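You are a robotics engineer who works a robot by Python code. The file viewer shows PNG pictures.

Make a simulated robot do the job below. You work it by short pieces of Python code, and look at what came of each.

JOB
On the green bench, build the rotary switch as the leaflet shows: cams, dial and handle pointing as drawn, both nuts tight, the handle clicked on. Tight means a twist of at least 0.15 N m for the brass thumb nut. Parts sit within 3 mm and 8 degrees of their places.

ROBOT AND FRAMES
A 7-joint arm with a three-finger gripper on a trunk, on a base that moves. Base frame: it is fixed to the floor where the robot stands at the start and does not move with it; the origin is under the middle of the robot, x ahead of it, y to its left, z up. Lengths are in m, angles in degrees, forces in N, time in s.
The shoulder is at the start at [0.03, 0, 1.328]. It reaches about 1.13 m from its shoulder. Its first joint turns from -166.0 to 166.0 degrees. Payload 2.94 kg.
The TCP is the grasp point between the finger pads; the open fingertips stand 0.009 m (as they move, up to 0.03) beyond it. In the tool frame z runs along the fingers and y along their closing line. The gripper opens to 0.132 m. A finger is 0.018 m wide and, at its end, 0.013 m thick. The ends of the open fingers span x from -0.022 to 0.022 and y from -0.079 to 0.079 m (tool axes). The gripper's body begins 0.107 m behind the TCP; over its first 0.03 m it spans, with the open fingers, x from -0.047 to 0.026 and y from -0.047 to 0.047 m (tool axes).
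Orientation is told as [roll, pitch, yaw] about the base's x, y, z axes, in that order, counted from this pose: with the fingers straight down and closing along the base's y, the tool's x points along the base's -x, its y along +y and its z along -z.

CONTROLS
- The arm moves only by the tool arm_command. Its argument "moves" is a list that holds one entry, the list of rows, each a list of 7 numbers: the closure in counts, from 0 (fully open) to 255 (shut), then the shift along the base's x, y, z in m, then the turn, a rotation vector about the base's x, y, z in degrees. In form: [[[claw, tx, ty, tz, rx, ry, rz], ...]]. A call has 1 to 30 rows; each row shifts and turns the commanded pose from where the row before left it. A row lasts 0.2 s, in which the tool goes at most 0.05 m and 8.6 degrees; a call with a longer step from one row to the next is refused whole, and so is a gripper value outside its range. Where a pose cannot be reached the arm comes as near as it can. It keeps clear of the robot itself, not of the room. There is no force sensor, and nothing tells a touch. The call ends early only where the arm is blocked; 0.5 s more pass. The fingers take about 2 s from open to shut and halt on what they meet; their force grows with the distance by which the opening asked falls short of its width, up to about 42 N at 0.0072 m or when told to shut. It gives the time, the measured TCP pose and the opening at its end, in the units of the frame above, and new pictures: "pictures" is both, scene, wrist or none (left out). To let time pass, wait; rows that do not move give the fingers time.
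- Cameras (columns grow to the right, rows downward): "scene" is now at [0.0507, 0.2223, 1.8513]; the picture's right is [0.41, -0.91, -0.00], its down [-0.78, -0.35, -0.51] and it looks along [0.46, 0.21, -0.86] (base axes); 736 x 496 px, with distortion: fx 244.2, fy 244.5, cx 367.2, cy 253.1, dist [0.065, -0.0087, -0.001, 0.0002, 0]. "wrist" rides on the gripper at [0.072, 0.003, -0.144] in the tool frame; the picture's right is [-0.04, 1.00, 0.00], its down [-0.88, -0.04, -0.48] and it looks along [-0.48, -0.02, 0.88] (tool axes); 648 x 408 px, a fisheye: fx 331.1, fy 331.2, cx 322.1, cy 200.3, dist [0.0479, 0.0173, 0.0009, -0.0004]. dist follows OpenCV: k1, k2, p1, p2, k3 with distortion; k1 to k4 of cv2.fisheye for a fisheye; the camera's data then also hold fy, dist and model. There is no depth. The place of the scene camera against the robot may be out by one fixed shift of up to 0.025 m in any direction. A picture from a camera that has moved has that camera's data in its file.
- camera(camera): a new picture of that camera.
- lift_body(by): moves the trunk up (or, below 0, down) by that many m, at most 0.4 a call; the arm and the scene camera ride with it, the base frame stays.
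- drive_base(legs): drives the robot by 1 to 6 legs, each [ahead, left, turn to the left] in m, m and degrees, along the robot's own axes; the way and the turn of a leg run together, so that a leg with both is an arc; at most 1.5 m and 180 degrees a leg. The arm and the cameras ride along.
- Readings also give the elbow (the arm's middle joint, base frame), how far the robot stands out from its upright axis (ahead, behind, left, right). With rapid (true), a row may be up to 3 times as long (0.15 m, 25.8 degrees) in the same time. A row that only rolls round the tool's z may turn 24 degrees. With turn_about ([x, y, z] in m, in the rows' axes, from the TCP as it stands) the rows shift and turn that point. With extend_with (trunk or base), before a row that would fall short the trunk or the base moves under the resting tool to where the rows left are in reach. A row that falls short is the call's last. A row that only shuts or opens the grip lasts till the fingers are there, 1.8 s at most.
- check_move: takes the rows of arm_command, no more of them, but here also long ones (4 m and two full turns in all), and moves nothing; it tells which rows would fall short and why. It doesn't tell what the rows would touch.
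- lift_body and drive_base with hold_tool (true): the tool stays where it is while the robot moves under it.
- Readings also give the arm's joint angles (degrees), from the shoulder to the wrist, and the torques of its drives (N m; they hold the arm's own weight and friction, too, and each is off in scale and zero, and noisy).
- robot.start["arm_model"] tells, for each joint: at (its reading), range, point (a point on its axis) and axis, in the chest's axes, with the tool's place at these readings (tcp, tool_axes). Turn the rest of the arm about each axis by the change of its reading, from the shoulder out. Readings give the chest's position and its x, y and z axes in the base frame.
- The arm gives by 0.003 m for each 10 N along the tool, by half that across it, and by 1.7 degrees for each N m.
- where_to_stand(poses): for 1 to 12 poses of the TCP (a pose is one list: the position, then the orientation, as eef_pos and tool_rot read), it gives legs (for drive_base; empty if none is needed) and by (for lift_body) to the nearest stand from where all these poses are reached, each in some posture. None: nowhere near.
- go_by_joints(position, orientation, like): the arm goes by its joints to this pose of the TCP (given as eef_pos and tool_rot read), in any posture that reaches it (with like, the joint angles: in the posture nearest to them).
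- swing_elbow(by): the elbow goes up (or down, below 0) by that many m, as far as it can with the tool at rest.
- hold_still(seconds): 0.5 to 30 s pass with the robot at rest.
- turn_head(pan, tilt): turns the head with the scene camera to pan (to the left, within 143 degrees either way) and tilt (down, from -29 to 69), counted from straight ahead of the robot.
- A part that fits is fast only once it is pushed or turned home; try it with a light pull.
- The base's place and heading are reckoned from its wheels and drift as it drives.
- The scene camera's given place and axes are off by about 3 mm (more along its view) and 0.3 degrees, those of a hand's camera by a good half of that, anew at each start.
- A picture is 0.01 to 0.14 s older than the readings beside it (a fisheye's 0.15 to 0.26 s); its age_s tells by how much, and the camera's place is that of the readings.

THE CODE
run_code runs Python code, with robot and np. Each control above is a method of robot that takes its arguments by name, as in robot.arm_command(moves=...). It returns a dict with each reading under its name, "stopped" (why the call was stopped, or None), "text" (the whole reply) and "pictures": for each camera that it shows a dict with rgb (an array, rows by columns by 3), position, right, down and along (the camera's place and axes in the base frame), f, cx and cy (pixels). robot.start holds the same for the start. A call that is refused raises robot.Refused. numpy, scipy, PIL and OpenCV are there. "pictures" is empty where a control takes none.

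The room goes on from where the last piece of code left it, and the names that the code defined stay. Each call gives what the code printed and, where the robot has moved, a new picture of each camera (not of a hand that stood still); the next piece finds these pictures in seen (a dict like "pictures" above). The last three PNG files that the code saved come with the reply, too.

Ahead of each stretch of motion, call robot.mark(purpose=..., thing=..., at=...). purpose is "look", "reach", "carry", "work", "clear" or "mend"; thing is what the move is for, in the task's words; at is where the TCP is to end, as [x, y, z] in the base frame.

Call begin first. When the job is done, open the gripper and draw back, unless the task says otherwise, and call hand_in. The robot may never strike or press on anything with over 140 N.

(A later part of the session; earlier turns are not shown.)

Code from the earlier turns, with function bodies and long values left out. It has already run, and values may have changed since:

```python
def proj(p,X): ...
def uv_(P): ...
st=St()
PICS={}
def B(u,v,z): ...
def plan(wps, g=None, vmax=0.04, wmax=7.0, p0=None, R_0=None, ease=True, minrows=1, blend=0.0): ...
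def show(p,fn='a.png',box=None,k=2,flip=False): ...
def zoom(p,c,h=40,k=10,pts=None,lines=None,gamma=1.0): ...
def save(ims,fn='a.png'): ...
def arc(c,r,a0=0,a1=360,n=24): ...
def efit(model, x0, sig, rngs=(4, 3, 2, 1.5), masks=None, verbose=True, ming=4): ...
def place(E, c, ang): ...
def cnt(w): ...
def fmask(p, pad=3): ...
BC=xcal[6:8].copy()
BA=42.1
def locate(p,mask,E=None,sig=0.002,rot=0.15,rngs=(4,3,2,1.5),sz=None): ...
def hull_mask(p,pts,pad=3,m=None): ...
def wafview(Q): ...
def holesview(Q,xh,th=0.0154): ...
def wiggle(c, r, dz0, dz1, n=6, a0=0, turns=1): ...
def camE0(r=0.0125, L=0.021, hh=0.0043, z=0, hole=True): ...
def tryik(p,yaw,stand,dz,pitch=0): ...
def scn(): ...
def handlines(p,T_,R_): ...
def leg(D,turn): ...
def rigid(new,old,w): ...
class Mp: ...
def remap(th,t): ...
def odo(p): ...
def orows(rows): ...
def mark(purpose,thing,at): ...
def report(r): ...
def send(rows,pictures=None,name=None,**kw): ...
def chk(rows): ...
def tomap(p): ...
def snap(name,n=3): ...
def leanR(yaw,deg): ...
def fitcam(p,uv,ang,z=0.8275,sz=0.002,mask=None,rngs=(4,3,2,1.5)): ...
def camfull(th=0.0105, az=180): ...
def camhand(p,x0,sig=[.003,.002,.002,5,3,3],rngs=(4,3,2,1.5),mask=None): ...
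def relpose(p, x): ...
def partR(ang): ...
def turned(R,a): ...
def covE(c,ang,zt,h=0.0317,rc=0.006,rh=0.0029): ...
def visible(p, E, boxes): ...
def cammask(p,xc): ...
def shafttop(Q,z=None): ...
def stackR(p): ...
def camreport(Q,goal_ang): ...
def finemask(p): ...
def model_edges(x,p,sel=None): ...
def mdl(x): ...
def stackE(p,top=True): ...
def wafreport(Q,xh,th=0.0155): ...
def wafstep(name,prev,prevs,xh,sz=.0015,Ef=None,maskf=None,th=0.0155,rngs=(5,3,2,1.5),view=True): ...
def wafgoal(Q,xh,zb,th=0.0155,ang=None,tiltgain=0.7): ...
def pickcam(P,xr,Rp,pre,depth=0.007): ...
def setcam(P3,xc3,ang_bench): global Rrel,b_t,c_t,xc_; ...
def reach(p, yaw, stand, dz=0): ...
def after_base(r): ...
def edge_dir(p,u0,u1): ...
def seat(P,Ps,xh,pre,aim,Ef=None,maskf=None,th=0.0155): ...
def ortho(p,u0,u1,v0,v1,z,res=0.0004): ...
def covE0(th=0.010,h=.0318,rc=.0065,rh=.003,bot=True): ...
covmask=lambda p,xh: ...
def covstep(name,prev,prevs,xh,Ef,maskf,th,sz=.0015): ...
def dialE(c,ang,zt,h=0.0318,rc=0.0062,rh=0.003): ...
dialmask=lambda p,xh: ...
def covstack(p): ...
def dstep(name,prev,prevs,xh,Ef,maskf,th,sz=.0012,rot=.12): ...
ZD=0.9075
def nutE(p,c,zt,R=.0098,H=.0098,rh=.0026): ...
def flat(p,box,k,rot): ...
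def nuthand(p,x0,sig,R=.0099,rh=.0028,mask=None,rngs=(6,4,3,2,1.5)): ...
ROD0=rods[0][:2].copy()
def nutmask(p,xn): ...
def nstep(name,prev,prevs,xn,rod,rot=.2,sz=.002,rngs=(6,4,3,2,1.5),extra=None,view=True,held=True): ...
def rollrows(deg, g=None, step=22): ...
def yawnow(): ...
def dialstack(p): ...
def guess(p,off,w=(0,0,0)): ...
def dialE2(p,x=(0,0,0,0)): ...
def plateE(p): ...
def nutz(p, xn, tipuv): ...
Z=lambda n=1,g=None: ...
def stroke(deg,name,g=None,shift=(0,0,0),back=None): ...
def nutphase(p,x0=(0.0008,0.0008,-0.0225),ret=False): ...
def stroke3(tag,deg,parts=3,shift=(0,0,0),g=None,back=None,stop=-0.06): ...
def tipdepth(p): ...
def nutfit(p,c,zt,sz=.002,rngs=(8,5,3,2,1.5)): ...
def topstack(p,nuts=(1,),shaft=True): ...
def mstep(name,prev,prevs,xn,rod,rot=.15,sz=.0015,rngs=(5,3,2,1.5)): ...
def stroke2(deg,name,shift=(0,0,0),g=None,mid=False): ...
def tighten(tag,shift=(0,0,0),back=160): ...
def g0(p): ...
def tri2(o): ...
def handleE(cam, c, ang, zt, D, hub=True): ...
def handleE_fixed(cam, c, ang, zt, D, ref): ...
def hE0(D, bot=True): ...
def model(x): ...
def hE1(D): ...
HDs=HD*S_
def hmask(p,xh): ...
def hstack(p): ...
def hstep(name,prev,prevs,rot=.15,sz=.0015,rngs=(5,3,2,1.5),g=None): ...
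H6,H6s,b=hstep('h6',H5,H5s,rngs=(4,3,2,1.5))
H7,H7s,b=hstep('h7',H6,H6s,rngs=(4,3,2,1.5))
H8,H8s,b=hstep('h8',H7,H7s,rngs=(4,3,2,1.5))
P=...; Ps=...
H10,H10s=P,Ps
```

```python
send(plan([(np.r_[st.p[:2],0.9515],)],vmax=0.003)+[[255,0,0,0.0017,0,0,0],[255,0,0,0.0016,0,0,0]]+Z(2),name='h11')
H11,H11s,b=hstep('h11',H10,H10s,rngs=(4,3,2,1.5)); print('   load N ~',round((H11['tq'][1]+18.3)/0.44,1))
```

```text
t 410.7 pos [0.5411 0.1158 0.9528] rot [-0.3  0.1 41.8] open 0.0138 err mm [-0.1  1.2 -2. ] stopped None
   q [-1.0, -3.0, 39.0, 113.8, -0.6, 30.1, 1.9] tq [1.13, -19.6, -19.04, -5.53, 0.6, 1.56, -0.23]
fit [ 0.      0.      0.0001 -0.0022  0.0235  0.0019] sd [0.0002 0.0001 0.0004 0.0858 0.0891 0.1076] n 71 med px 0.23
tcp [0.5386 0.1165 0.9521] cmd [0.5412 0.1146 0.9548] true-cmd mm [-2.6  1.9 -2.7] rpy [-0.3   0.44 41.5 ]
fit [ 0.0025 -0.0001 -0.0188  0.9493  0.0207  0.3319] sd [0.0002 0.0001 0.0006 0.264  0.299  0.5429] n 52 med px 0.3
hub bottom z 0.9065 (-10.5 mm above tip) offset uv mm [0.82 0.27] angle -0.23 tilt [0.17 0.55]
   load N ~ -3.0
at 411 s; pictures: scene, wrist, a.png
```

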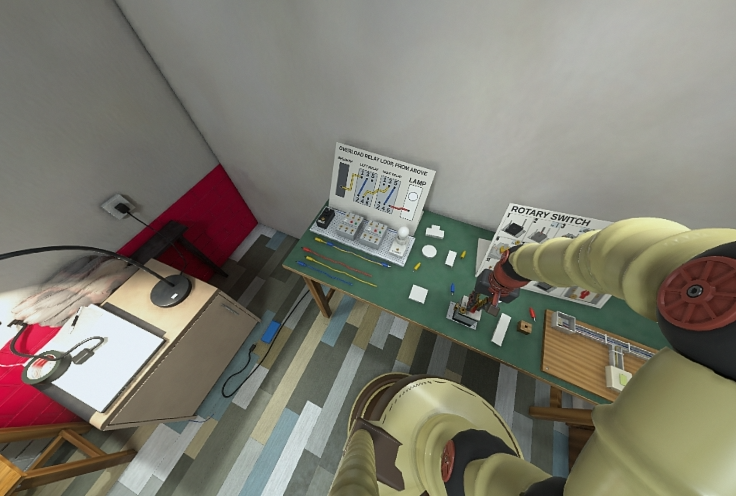

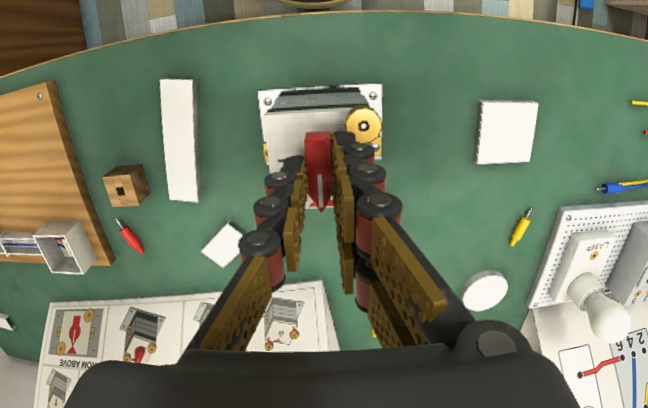

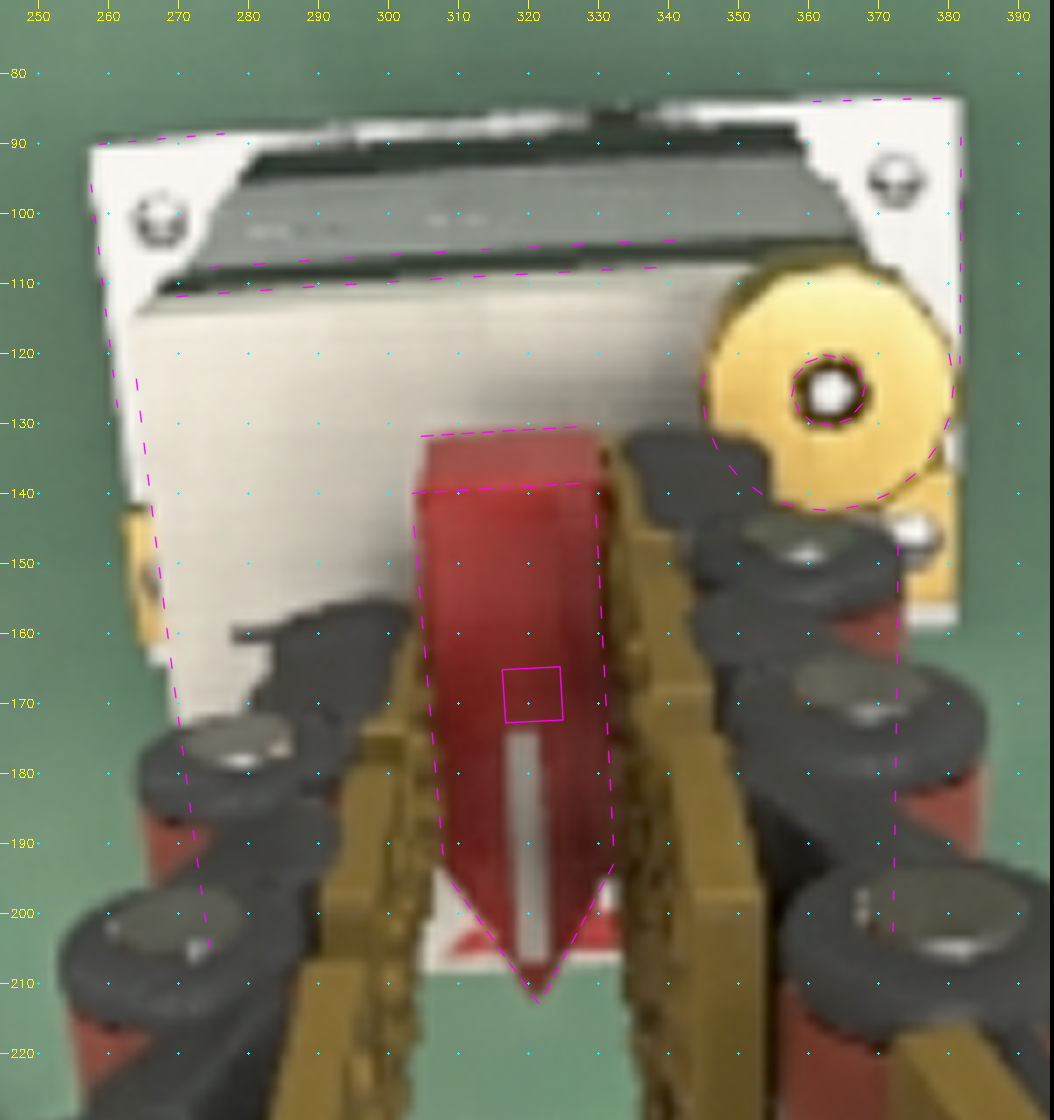

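```python
send([[255,*np.round(B(0.0002,0.0006,0.0003),6),0,0,0],[255,*np.round(B(0.0001,0.0004,0.0003),6),0,0,0]]+Z(2),name='h12')
H12,H12s,b=hstep('h12',H11,H11s,rngs=(4,3,2,1.5))
d=np.array(H12['tq'])-np.array([1.8,-18.2,-18.4,-6.95,0.15,0.11,-0.18]); Fv=d[5]/0.28
print('side N',round(Fv,1),'vertical N',round((d[1]-0.26*Fv)/0.42,1),round((d[2]-0.48*Fv)/0.43,1))
```

```text
t 411.7 pos [0.5407 0.1165 0.9566] rot [-0.1  0.2 41.7] open 0.0138 err mm [-1.4  1.5  1.2] stopped None
   q [-0.9, -3.0, 38.7, 113.6, 0.0, 30.7, 1.2] tq [1.77, -18.2, -18.4, -6.66, 0.06, 0.14, -0.14]
fit [-0.0008  0.0002 -0.     -0.0837 -0.0046  0.0378] sd [0.0002 0.0002 0.0004 0.0867 0.09   0.1074] n 70 med px 0.23
tcp [0.5376 0.1164 0.9557] cmd [0.5422 0.1151 0.9554] true-cmd mm [-4.6  1.4  0.3] rpy [-0.07  0.54 41.51]
fit [ 0.0024 -0.0002 -0.0186  0.9071  0.0191  0.4191] sd [0.0002 0.0001 0.0006 0.2622 0.299  0.5429] n 53 med px 0.26
hub bottom z 0.9101 (-6.9 mm above tip) offset uv mm [ 0.06 -0.63] angle -0.22 tilt [0.41 0.45]
side N 0.1 vertical N -0.1 -0.1
at 412 s; pictures: scene, wrist, a.png
```

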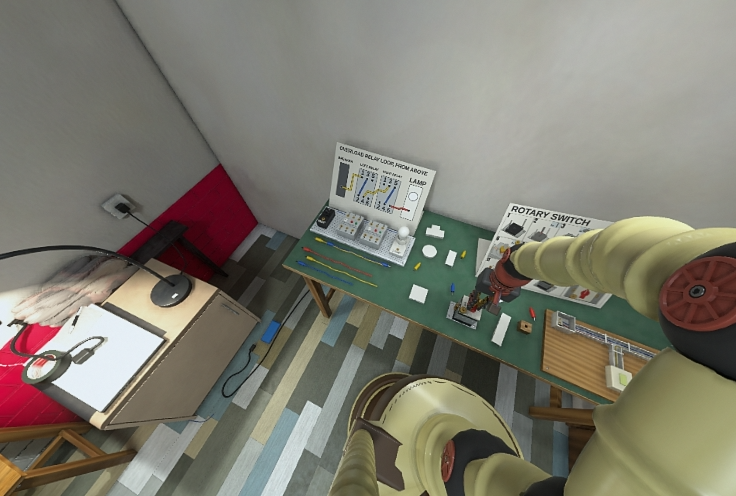

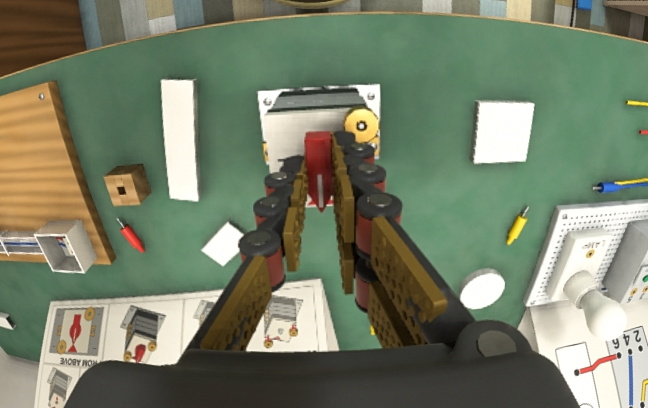

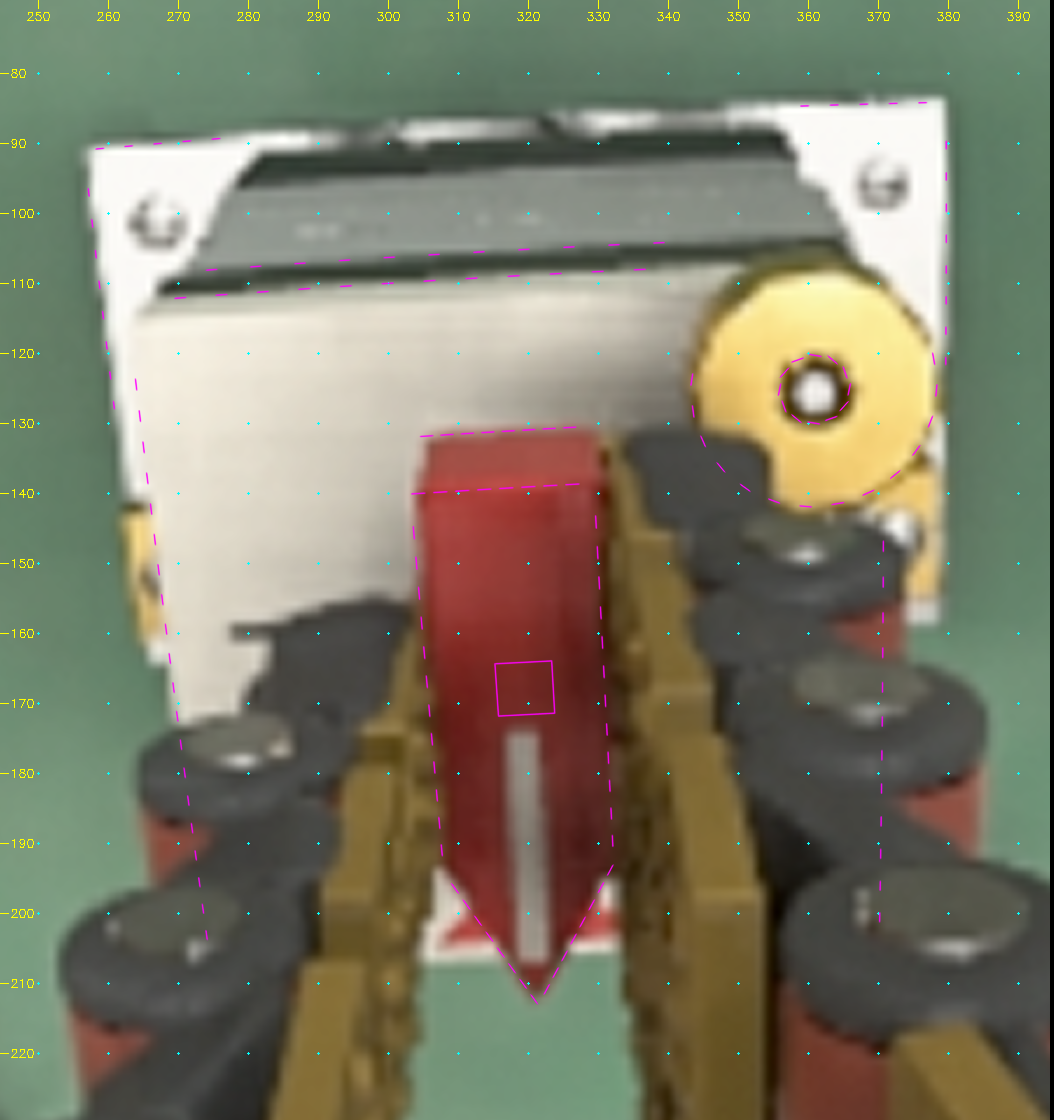

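```python
mark('mend','handle',np.r_[st.p[:2],0.952])
send(plan([(st.p+B(0.0002,0,0.0095),)],vmax=0.004)+Z(),name='h13')
H13,H13s,b=hstep('h13',H12,H12s,rngs=(4,3,2,1.5))
```

```text
t 413.0 pos [0.5412 0.1157 0.966 ] rot [-0.1  0.2 41.7] open 0.0138 err mm [-1.   0.8  1.1] stopped None
   q [-0.8, -3.8, 38.0, 113.8, 0.0, 32.0, 1.1] tq [1.78, -17.43, -18.33, -7.43, 0.11, 0.1, -0.12]
fit [-0.0003 -0.0001  0.0002 -0.0186 -0.111  -0.0195] sd [0.0002 0.0002 0.0004 0.0883 0.0912 0.1104] n 80 med px 0.23
tcp [0.5381 0.1163 0.9653] cmd [0.5423 0.1149 0.9649] true-cmd mm [-4.2  1.4  0.4] rpy [-0.17  0.5  41.54]
fit [ 0.0024 -0.0002 -0.0186  0.9032  0.0187  0.3708] sd [0.0002 0.0001 0.0006 0.2621 0.299  0.5454] n 52 med px 0.24
hub bottom z 0.9197 (2.7 mm above tip) offset uv mm [ 0.61 -0.3 ] angle -0.19 tilt [0.3  0.49]
at 413 s; pictures: scene, wrist, a.png
```

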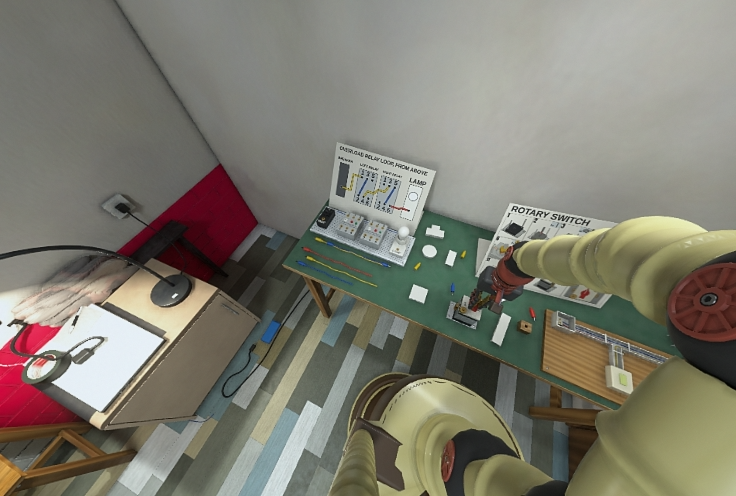

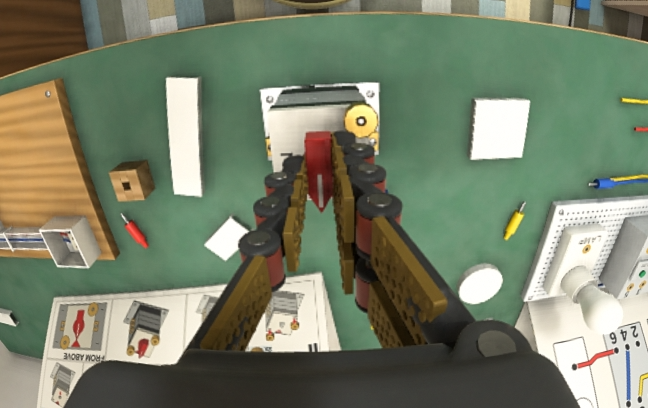

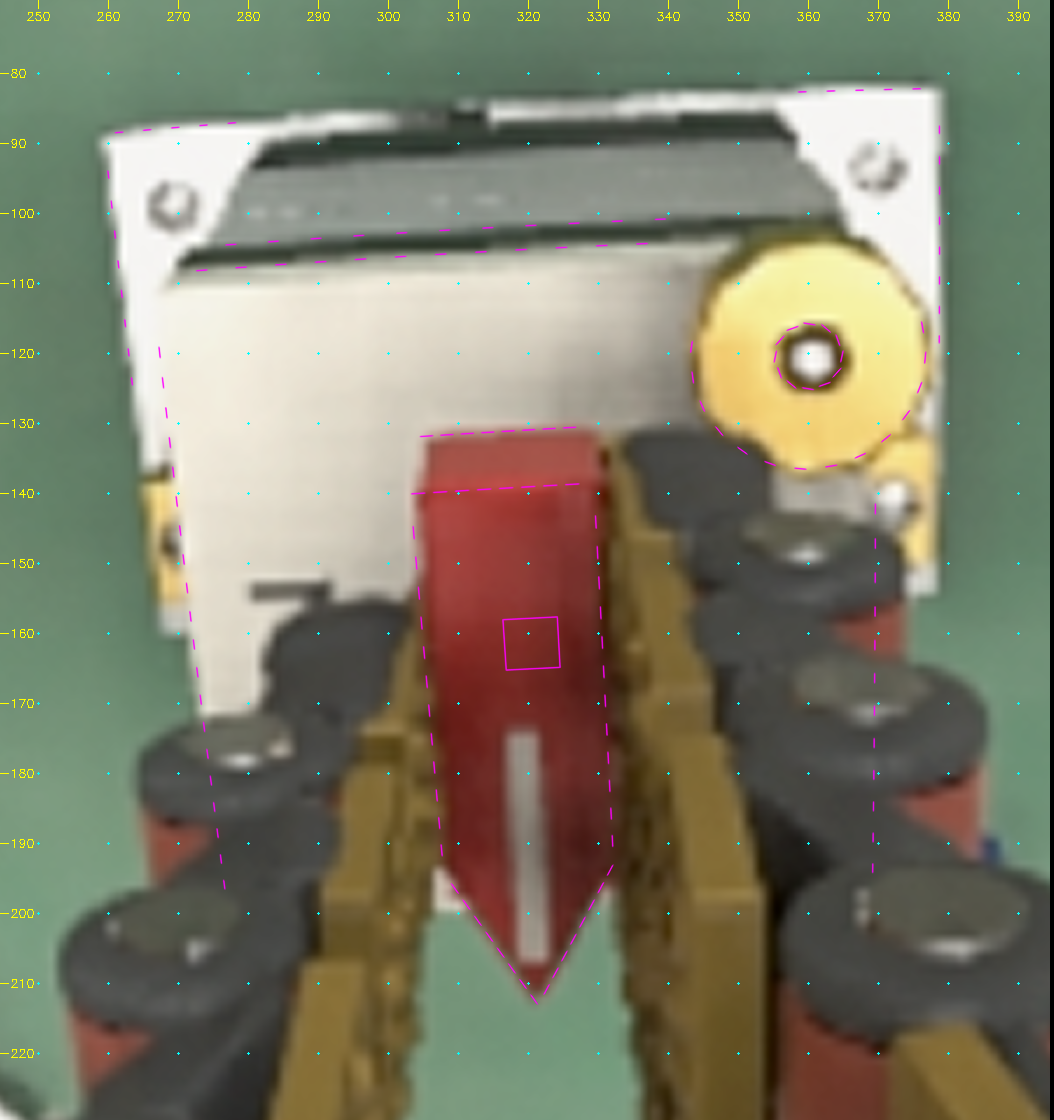

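```python
def loads(P):
    d=np.array(P['tq'])-np.array([1.8,-18.2,-18.4,-6.95,0.15,0.11,-0.18]); Fv=d[5]/0.28
    print('   side v N',round(Fv,1),'side u N',round(-d[0]/0.42,1),'up N',round((d[1]-0.26*Fv)/0.42,1),round((d[2]-0.48*Fv)/0.43,1))
send(plan([(np.r_[st.p[:2],0.9545],),(np.r_[st.p[:2],0.946],)],vmax=0.003)+Z(),name='h14')
H14,H14s,b=hstep('h14',H13,H13s,rngs=(4,3,2,1.5)); loads(H14)
if H14s['T'][2]<0.9535:
    send(plan([(np.r_[st.p[:2],0.9405],)],vmax=0.002)+Z(2),name='h15')
    H15,H15s,b=hstep('h15',H14,H14s,rngs=(4,3,2,1.5)); loads(H15)
```

```text
t 414.8 pos [0.5406 0.1153 0.9525] rot [-0.2  0.2 41.7] open 0.0138 err mm [-1.6  0.4  6.5] stopped None
   q [-0.9, -2.4, 38.9, 113.2, -0.3, 30.4, 1.5] tq [1.53, -10.99, -13.18, -5.23, 0.36, -0.99, -0.21]
fit [ 0.0014  0.0002 -0.0002  0.0244  0.0233  0.0375] sd [0.0002 0.0001 0.0004 0.0854 0.0897 0.108 ] n 73 med px 0.22
tcp [0.5386 0.1167 0.9517] cmd [0.5423 0.1149 0.946 ] true-cmd mm [-3.7  1.8  5.7] rpy [-0.27  0.48 41.5 ]
fit [ 0.0024 -0.0002 -0.0187  1.0189  0.0192  0.3402] sd [0.0002 0.0001 0.0006 0.2499 0.299  0.5383] n 54 med px 0.25
hub bottom z 0.9062 (-10.8 mm above tip) offset uv mm [0.73 0.35] angle -0.23 tilt [0.23 0.56]
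   side v N -3.9 side u N 0.6 up N 19.6 16.5
t 416.3 pos [0.5406 0.1153 0.9525] rot [-0.1  0.1 41.7] open 0.0138 err mm [-1.6  0.4 12. ] stopped None
   q [-0.7, -2.1, 38.9, 113.0, -0.1, 30.4, 1.1] tq [3.35, -6.99, -9.41, -2.96, -0.22, -1.36, -0.18]
fit [ 0.0002  0.0005 -0.0004 -0.0502  0.0039 -0.0222] sd [0.0002 0.0001 0.0004 0.0866 0.0912 0.1091] n 71 med px 0.22
tcp [0.5386 0.1166 0.9516] cmd [0.5423 0.1149 0.9405] true-cmd mm [-3.7  1.7 11.1] rpy [-0.18  0.45 41.59]
fit [ 0.0024 -0.0002 -0.0186  0.9493  0.0206  0.3298] sd [0.0002 0.0001 0.0006 0.2586 0.299  0.532 ] n 51 med px 0.27
hub bottom z 0.9060 (-11.0 mm above tip) offset uv mm [0.7  0.37] angle -0.14 tilt [0.27 0.47]
   side v N -5.2 side u N -3.7 up N 29.9 26.8
at 416 s; pictures: scene, wrist, a.png
```

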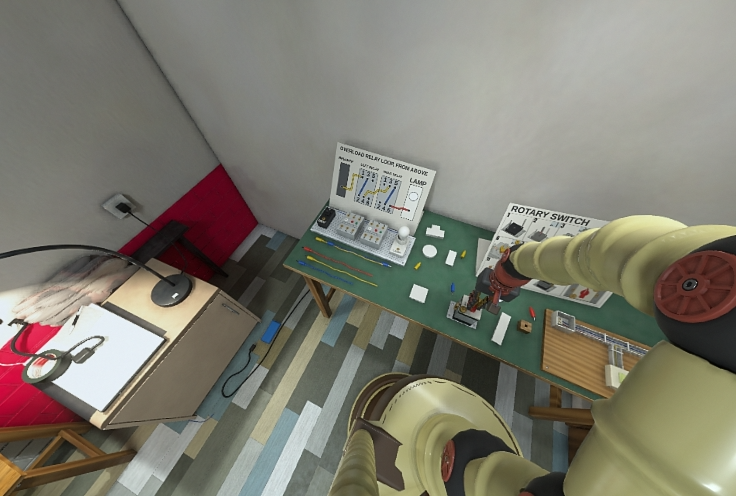

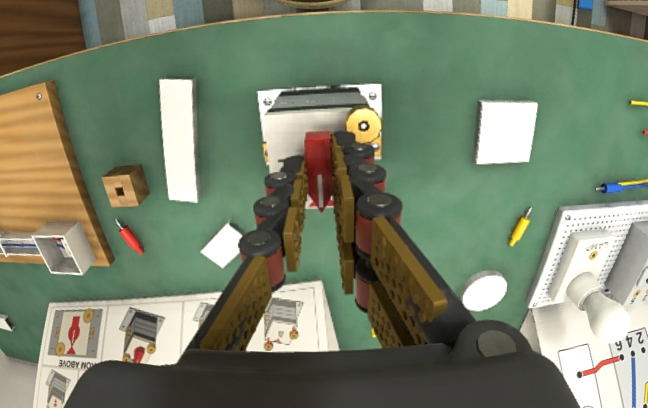

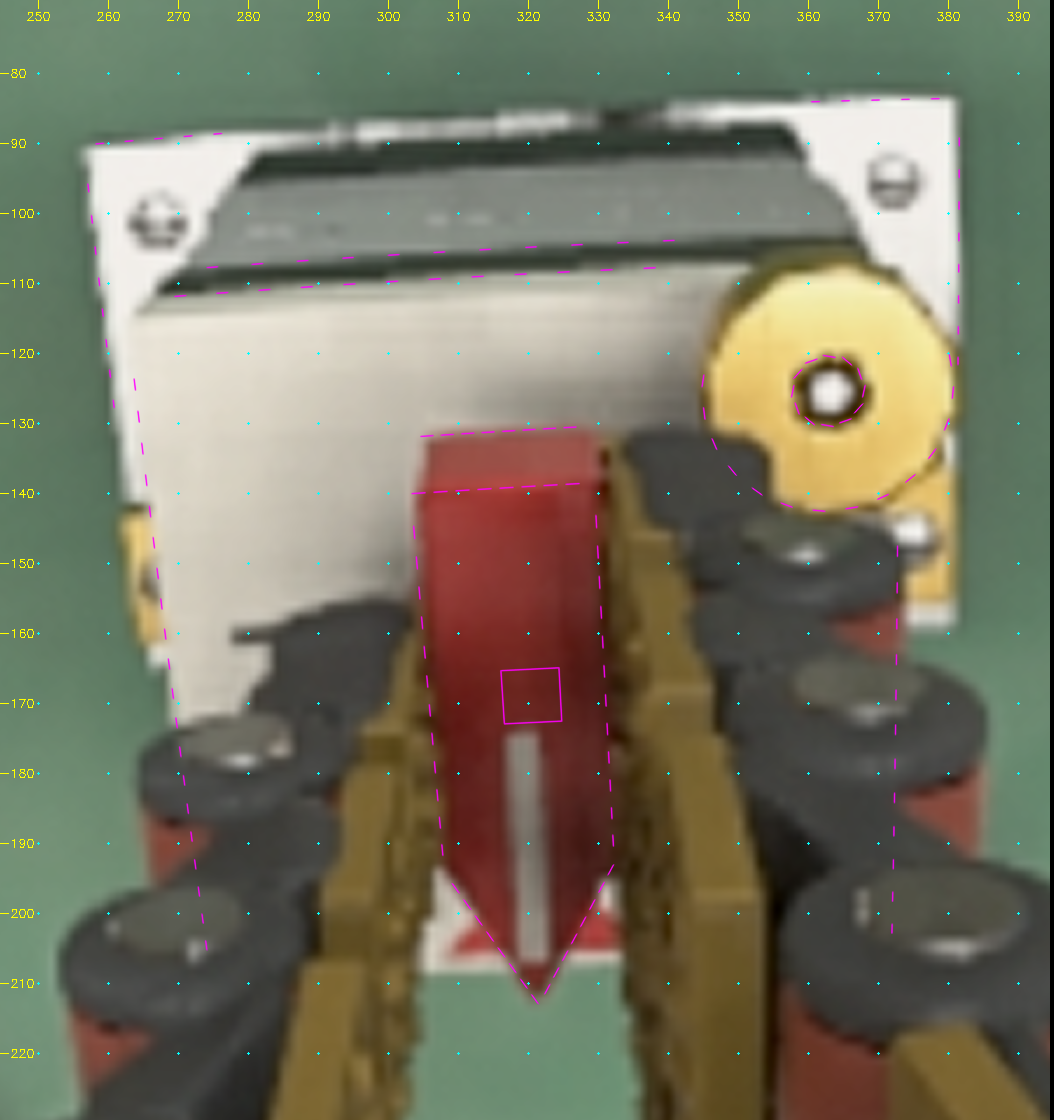

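```python
mark('work','handle',np.r_[st.p[:2],0.9525])
send(plan([(np.r_[st.p[:2],0.951],)],vmax=0.003)+[[255,0,0,0.0012,0,0,0],[255,0,0,0.001,0,0,0]]+Z(2),name='h16')
H16,H16s,b=hstep('h16',H15,H15s,rngs=(4,3,2,1.5)); loads(H16); loads(H11)
```

```text
t 418.2 pos [0.5407 0.1153 0.9525] rot [-0.1  0.2 41.7] open 0.0138 err mm [-1.5  0.4 -0.7] stopped None
   q [-0.7, -2.7, 38.9, 113.5, 0.0, 30.3, 1.1] tq [2.83, -18.5, -19.53, -8.38, -0.15, -0.17, -0.19]
fit [ 0.      0.0001 -0.0002 -0.0298  0.0177 -0.0165] sd [0.0002 0.0001 0.0004 0.0871 0.0906 0.1089] n 70 med px 0.22
tcp [0.5387 0.1167 0.9515] cmd [0.5423 0.1149 0.9532] true-cmd mm [-3.6  1.8 -1.7] rpy [-0.18  0.57 41.56]
fit [ 0.0024 -0.0001 -0.0186  0.8327  0.0178  0.3499] sd [0.0002 0.0001 0.0006 0.2551 0.299  0.546 ] n 50 med px 0.27
hub bottom z 0.9059 (-11.1 mm above tip) offset uv mm [0.69 0.4 ] angle -0.16 tilt [0.35 0.55]
   side v N -1.0 side u N -2.5 up N -0.1 -1.5
   side v N 5.2 side u N 1.6 up N -6.5 -7.3
at 418 s; pictures: scene, wrist, a.png
```

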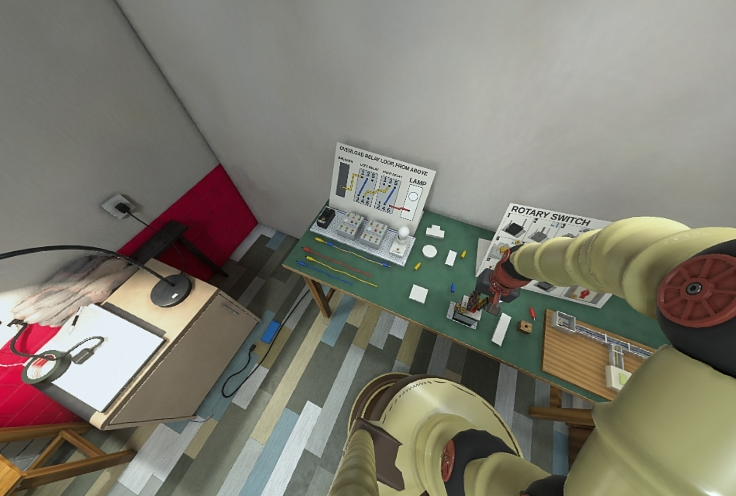

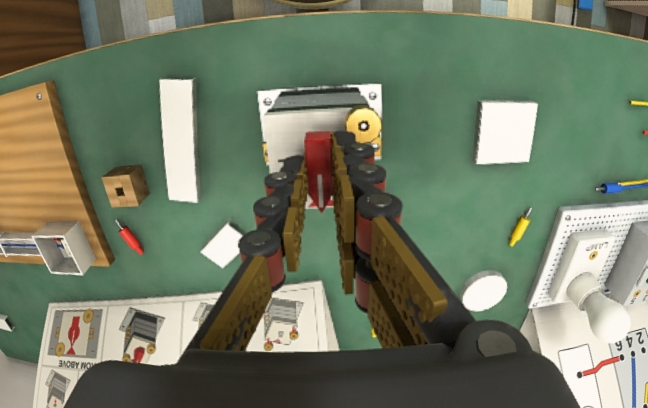

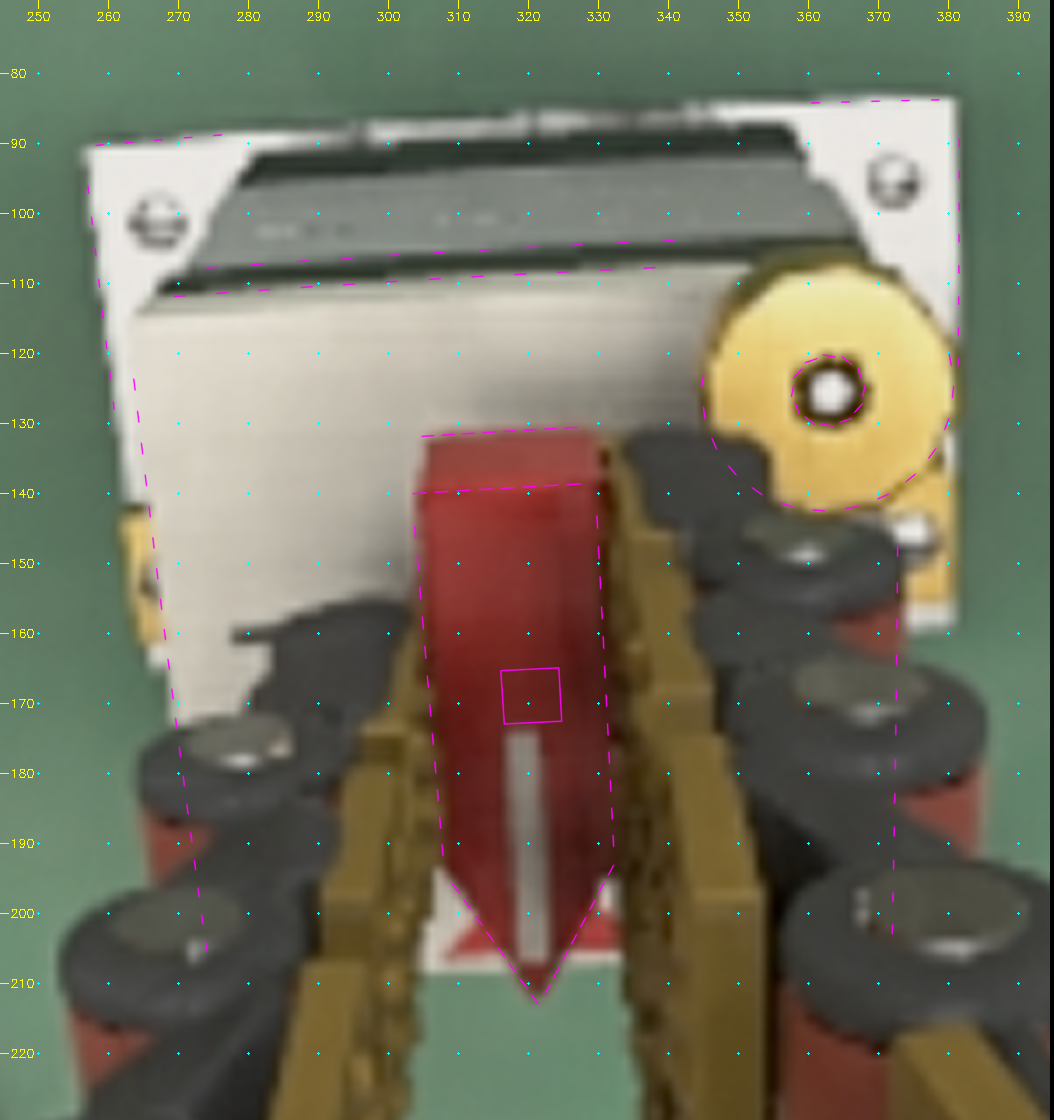

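```python
send([[255,0,0,0.0006,0,0,0]]+Z(2),name='h17')
H17,H17s,b=hstep('h17',H16,H16s,rngs=(4,3,2,1.5)); loads(H17)
```

```text
t 418.9 pos [0.5406 0.1153 0.9526] rot [-0.2  0.2 41.7] open 0.0138 err mm [-1.6  0.4 -1.2] stopped None
   q [-0.9, -2.8, 38.9, 113.6, -0.2, 30.3, 1.4] tq [1.07, -20.25, -20.21, -8.37, 0.2, 0.01, -0.14]
fit [ 0.     -0.      0.0002  0.0234  0.0152 -0.0164] sd [0.0002 0.0001 0.0004 0.0865 0.0901 0.1089] n 73 med px 0.23
tcp [0.5387 0.1167 0.9517] cmd [0.5423 0.1149 0.9538] true-cmd mm [-3.6  1.8 -2.1] rpy [-0.24  0.56 41.54]
fit [ 0.0024 -0.0001 -0.0185  0.9081  0.0172  0.4002] sd [0.0002 0.0001 0.0006 0.2539 0.299  0.5404] n 51 med px 0.27
hub bottom z 0.9061 (-10.9 mm above tip) offset uv mm [0.72 0.37] angle -0.19 tilt [0.3  0.59]
   side v N -0.4 side u N 1.7 up N -4.7 -3.8
at 419 s; pictures: scene, wrist, a.png
```

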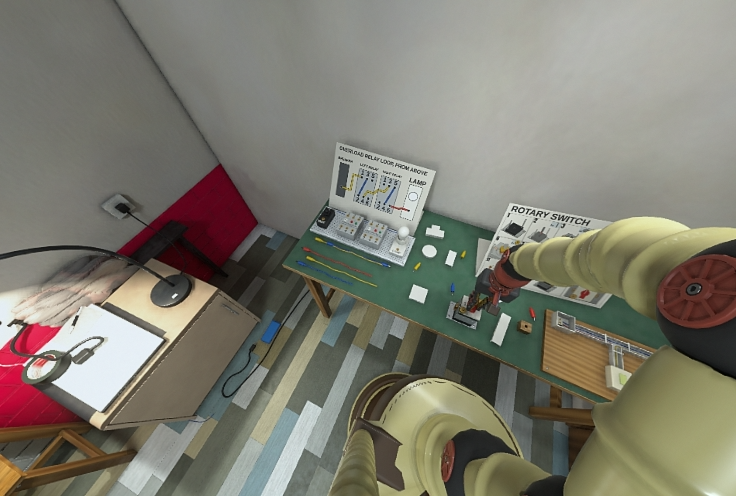

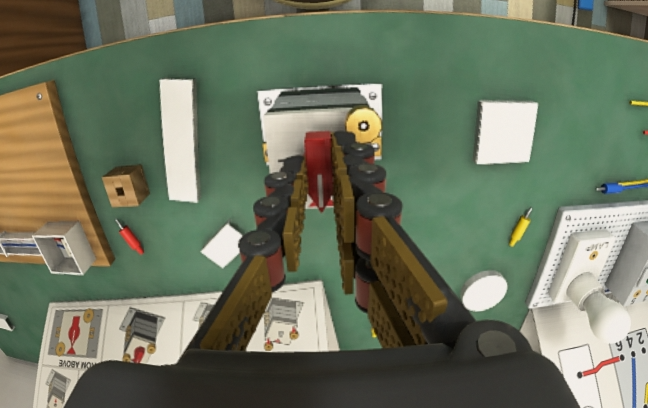

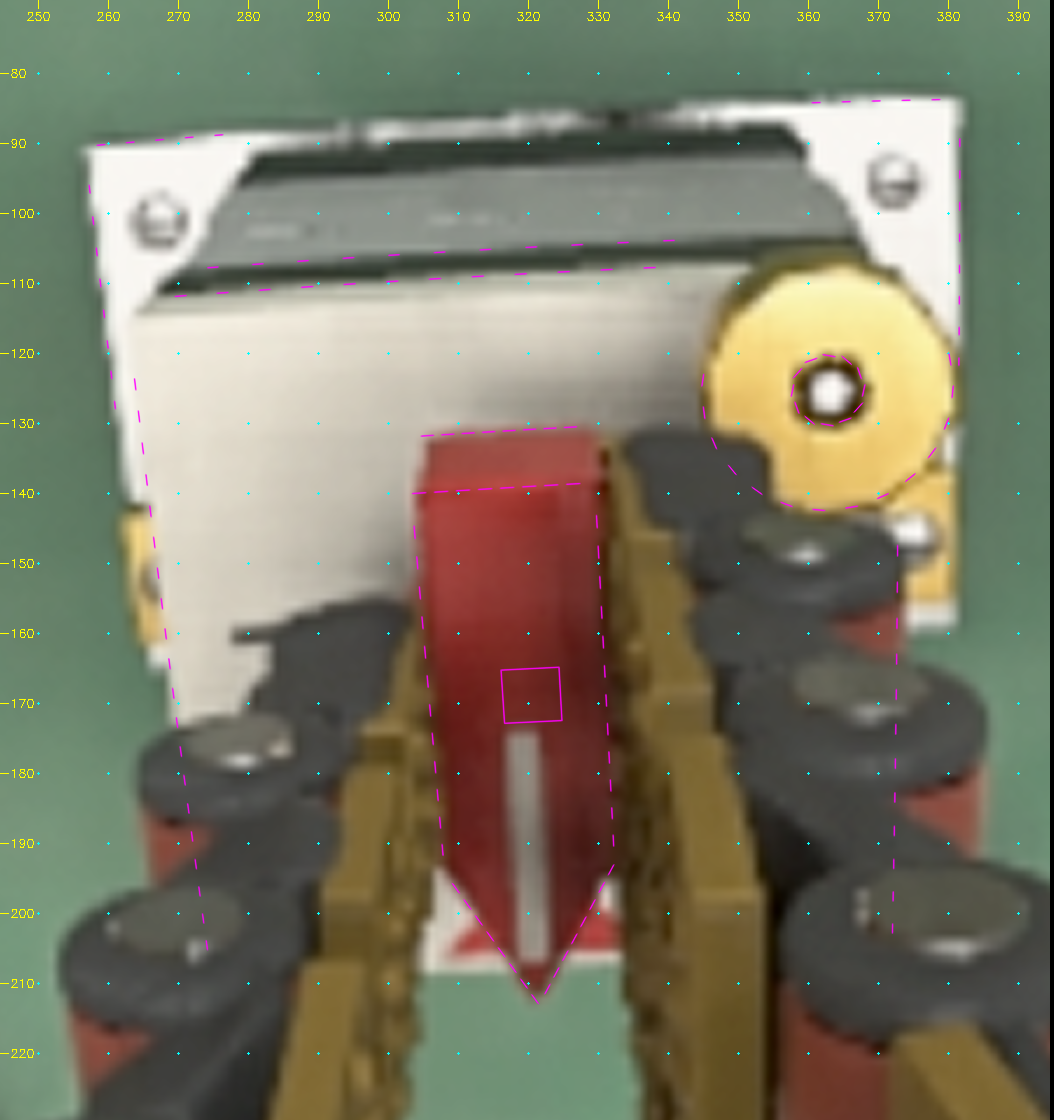

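```python
mark('clear','handle',st.p+[0,0,0.10])
G=cnt(0.045)
send([[255,0,0,-0.0025,0,0,0],[255,0,0,0,0,0,0],[G,0,0,0,0,0,0]])
send(plan([(st.p+[0,0,0.04],None,G),(st.p+[0,0,0.10],None,cnt(0.09))],vmax=0.025)+Z(2,cnt(0.09)),name='f1')
F1=PICS['f1']; g=guess(F1,(-.003,.001,-.001),(0,0.2,0))
hm=hull_mask(g,place(np.array([[a,b,z] for a in (-.013,.013) for b in (-.025,.021) for z in (ZD,0.934)]),[*BC,0],BA),2,fmask(F1,2))
F1s=locate(g,hm,np.concatenate([hstack(g),arc([*ROD0,0.9166],.0100,n=14)]),sig=.003,rot=.2,sz=.002,rngs=(6,4,3,2,1.5))
xf=efit(lambda x:[(F1s,place(hE0(HDs),[x[0],x[1],x[3]],x[2]))],[*BC,BA,0.9325],[.002,.002,3,.002],rngs=(3,2,1.5))
print('handle offset mm',(uv_(xf[:2])-uv_(BC))*1000,'angle',xf[2]-BA,'top',xf[3])
save([zoom(F1s,proj(F1s,[[*BC,0.9]])[0],(65,60),9,gamma=.8)],'a.png')
```

```text
t 420.4 pos [0.541  0.1156 0.9524] rot [-0.2  0.2 41.7] open 0.0449 err mm [-1.2  0.7  1.1] stopped None
   q [-0.9, -2.6, 39.0, 113.4, -0.3, 30.2, 1.5] tq [1.71, -17.36, -18.4, -7.15, 0.05, 0.22, -0.12]
t 422.1 pos [0.5424 0.116  1.0531] rot [-0.1  0.1 41.8] open 0.0893 err mm [0.2 1.1 1.8] stopped None
   q [-0.8, -9.8, 31.7, 114.3, -0.1, 43.7, 1.1] tq [2.19, -14.76, -18.35, -9.53, 0.19, 0.28, -0.2]
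fit [-0.0009  0.0007 -0.0004  0.004  -0.2056 -0.1323] sd [0.0004 0.0004 0.0006 0.1126 0.1166 0.1279] n 109 med px 0.32
tcp [0.5382 0.1172 1.0516] cmd [0.5423 0.1149 1.0513] true-cmd mm [-4.1  2.3  0.3] rpy [-0.15  0.11 41.62]
fit [ 0.5403  0.1182 42.2164  0.9333] sd [0.0002 0.0002 0.4322 0.0011] n 76 med px 0.22
handle offset mm [0.2988 0.4112] angle 0.1163795807530903 top 0.9332925464373579
at 422 s; pictures: scene, wrist, a.png
```

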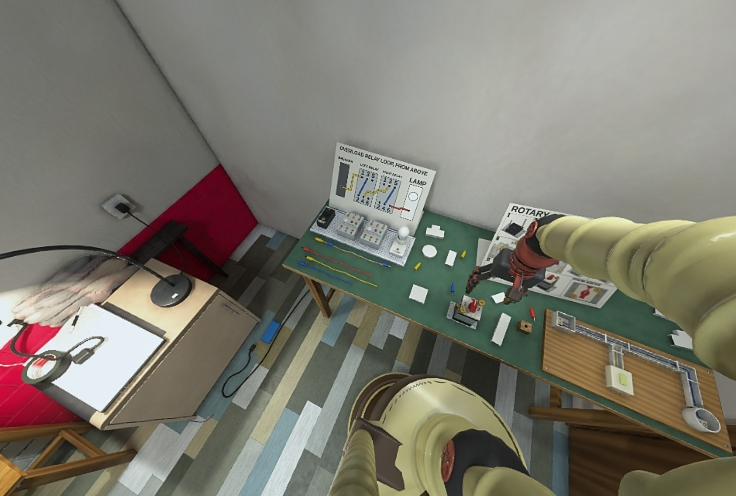

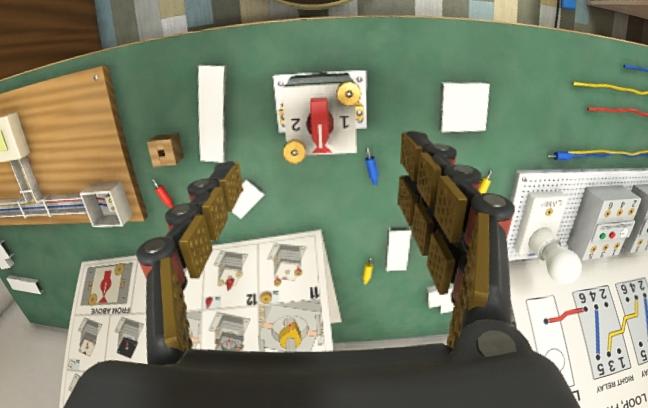

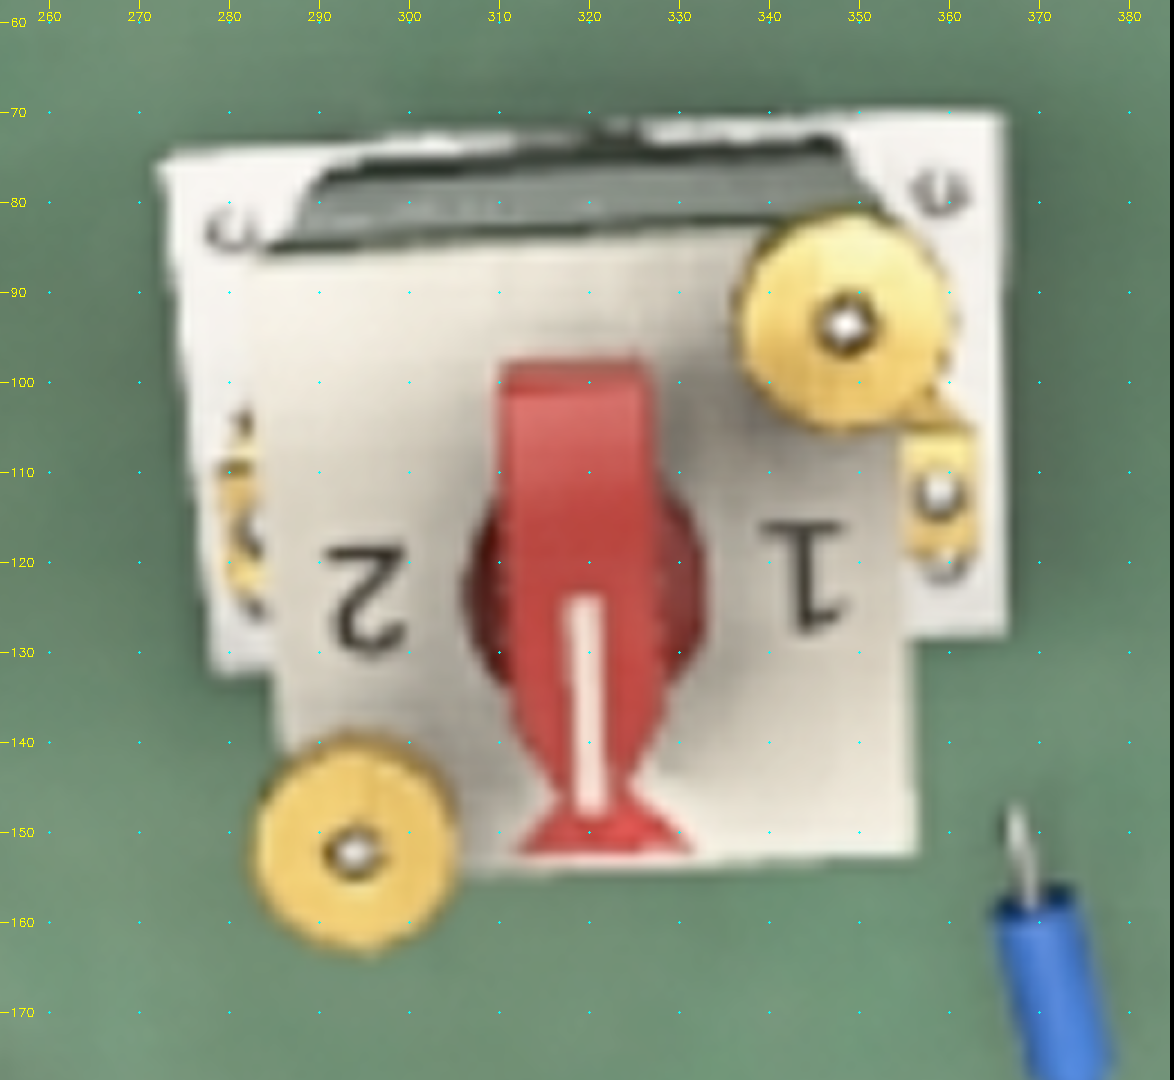

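```python
save([flat(PICS['h13'],(45,290,125,365),9,180),flat(F1,(265,62,375,170),6,180)],'a.png')
S=robot.camera(camera='scene')['pictures']['scene']; show(S,'b.png',box=(270,130,720,450),k=3)
```

```text
at 422 s; pictures: a.png, b.png
```

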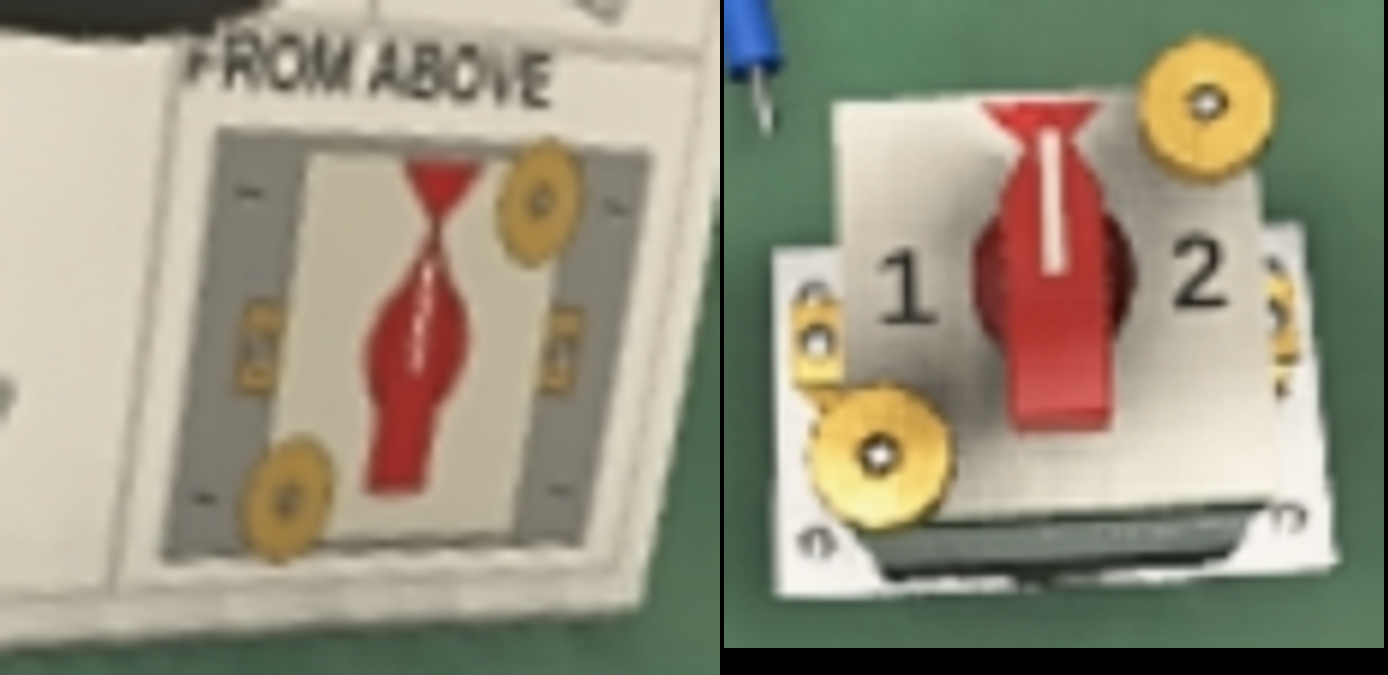

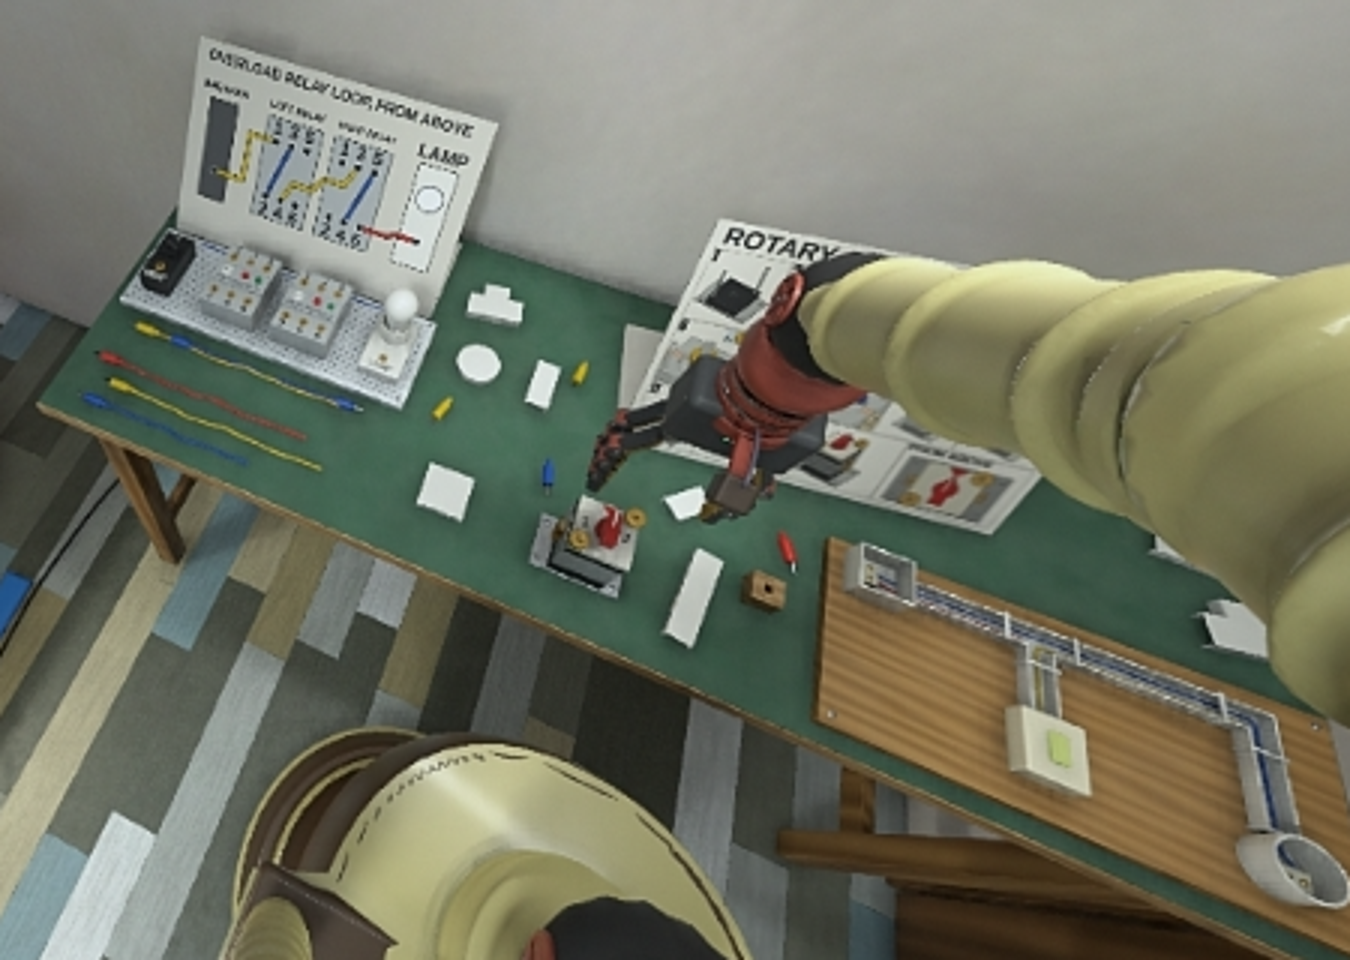

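Request:
hand_in()

```text
Handed in.
```

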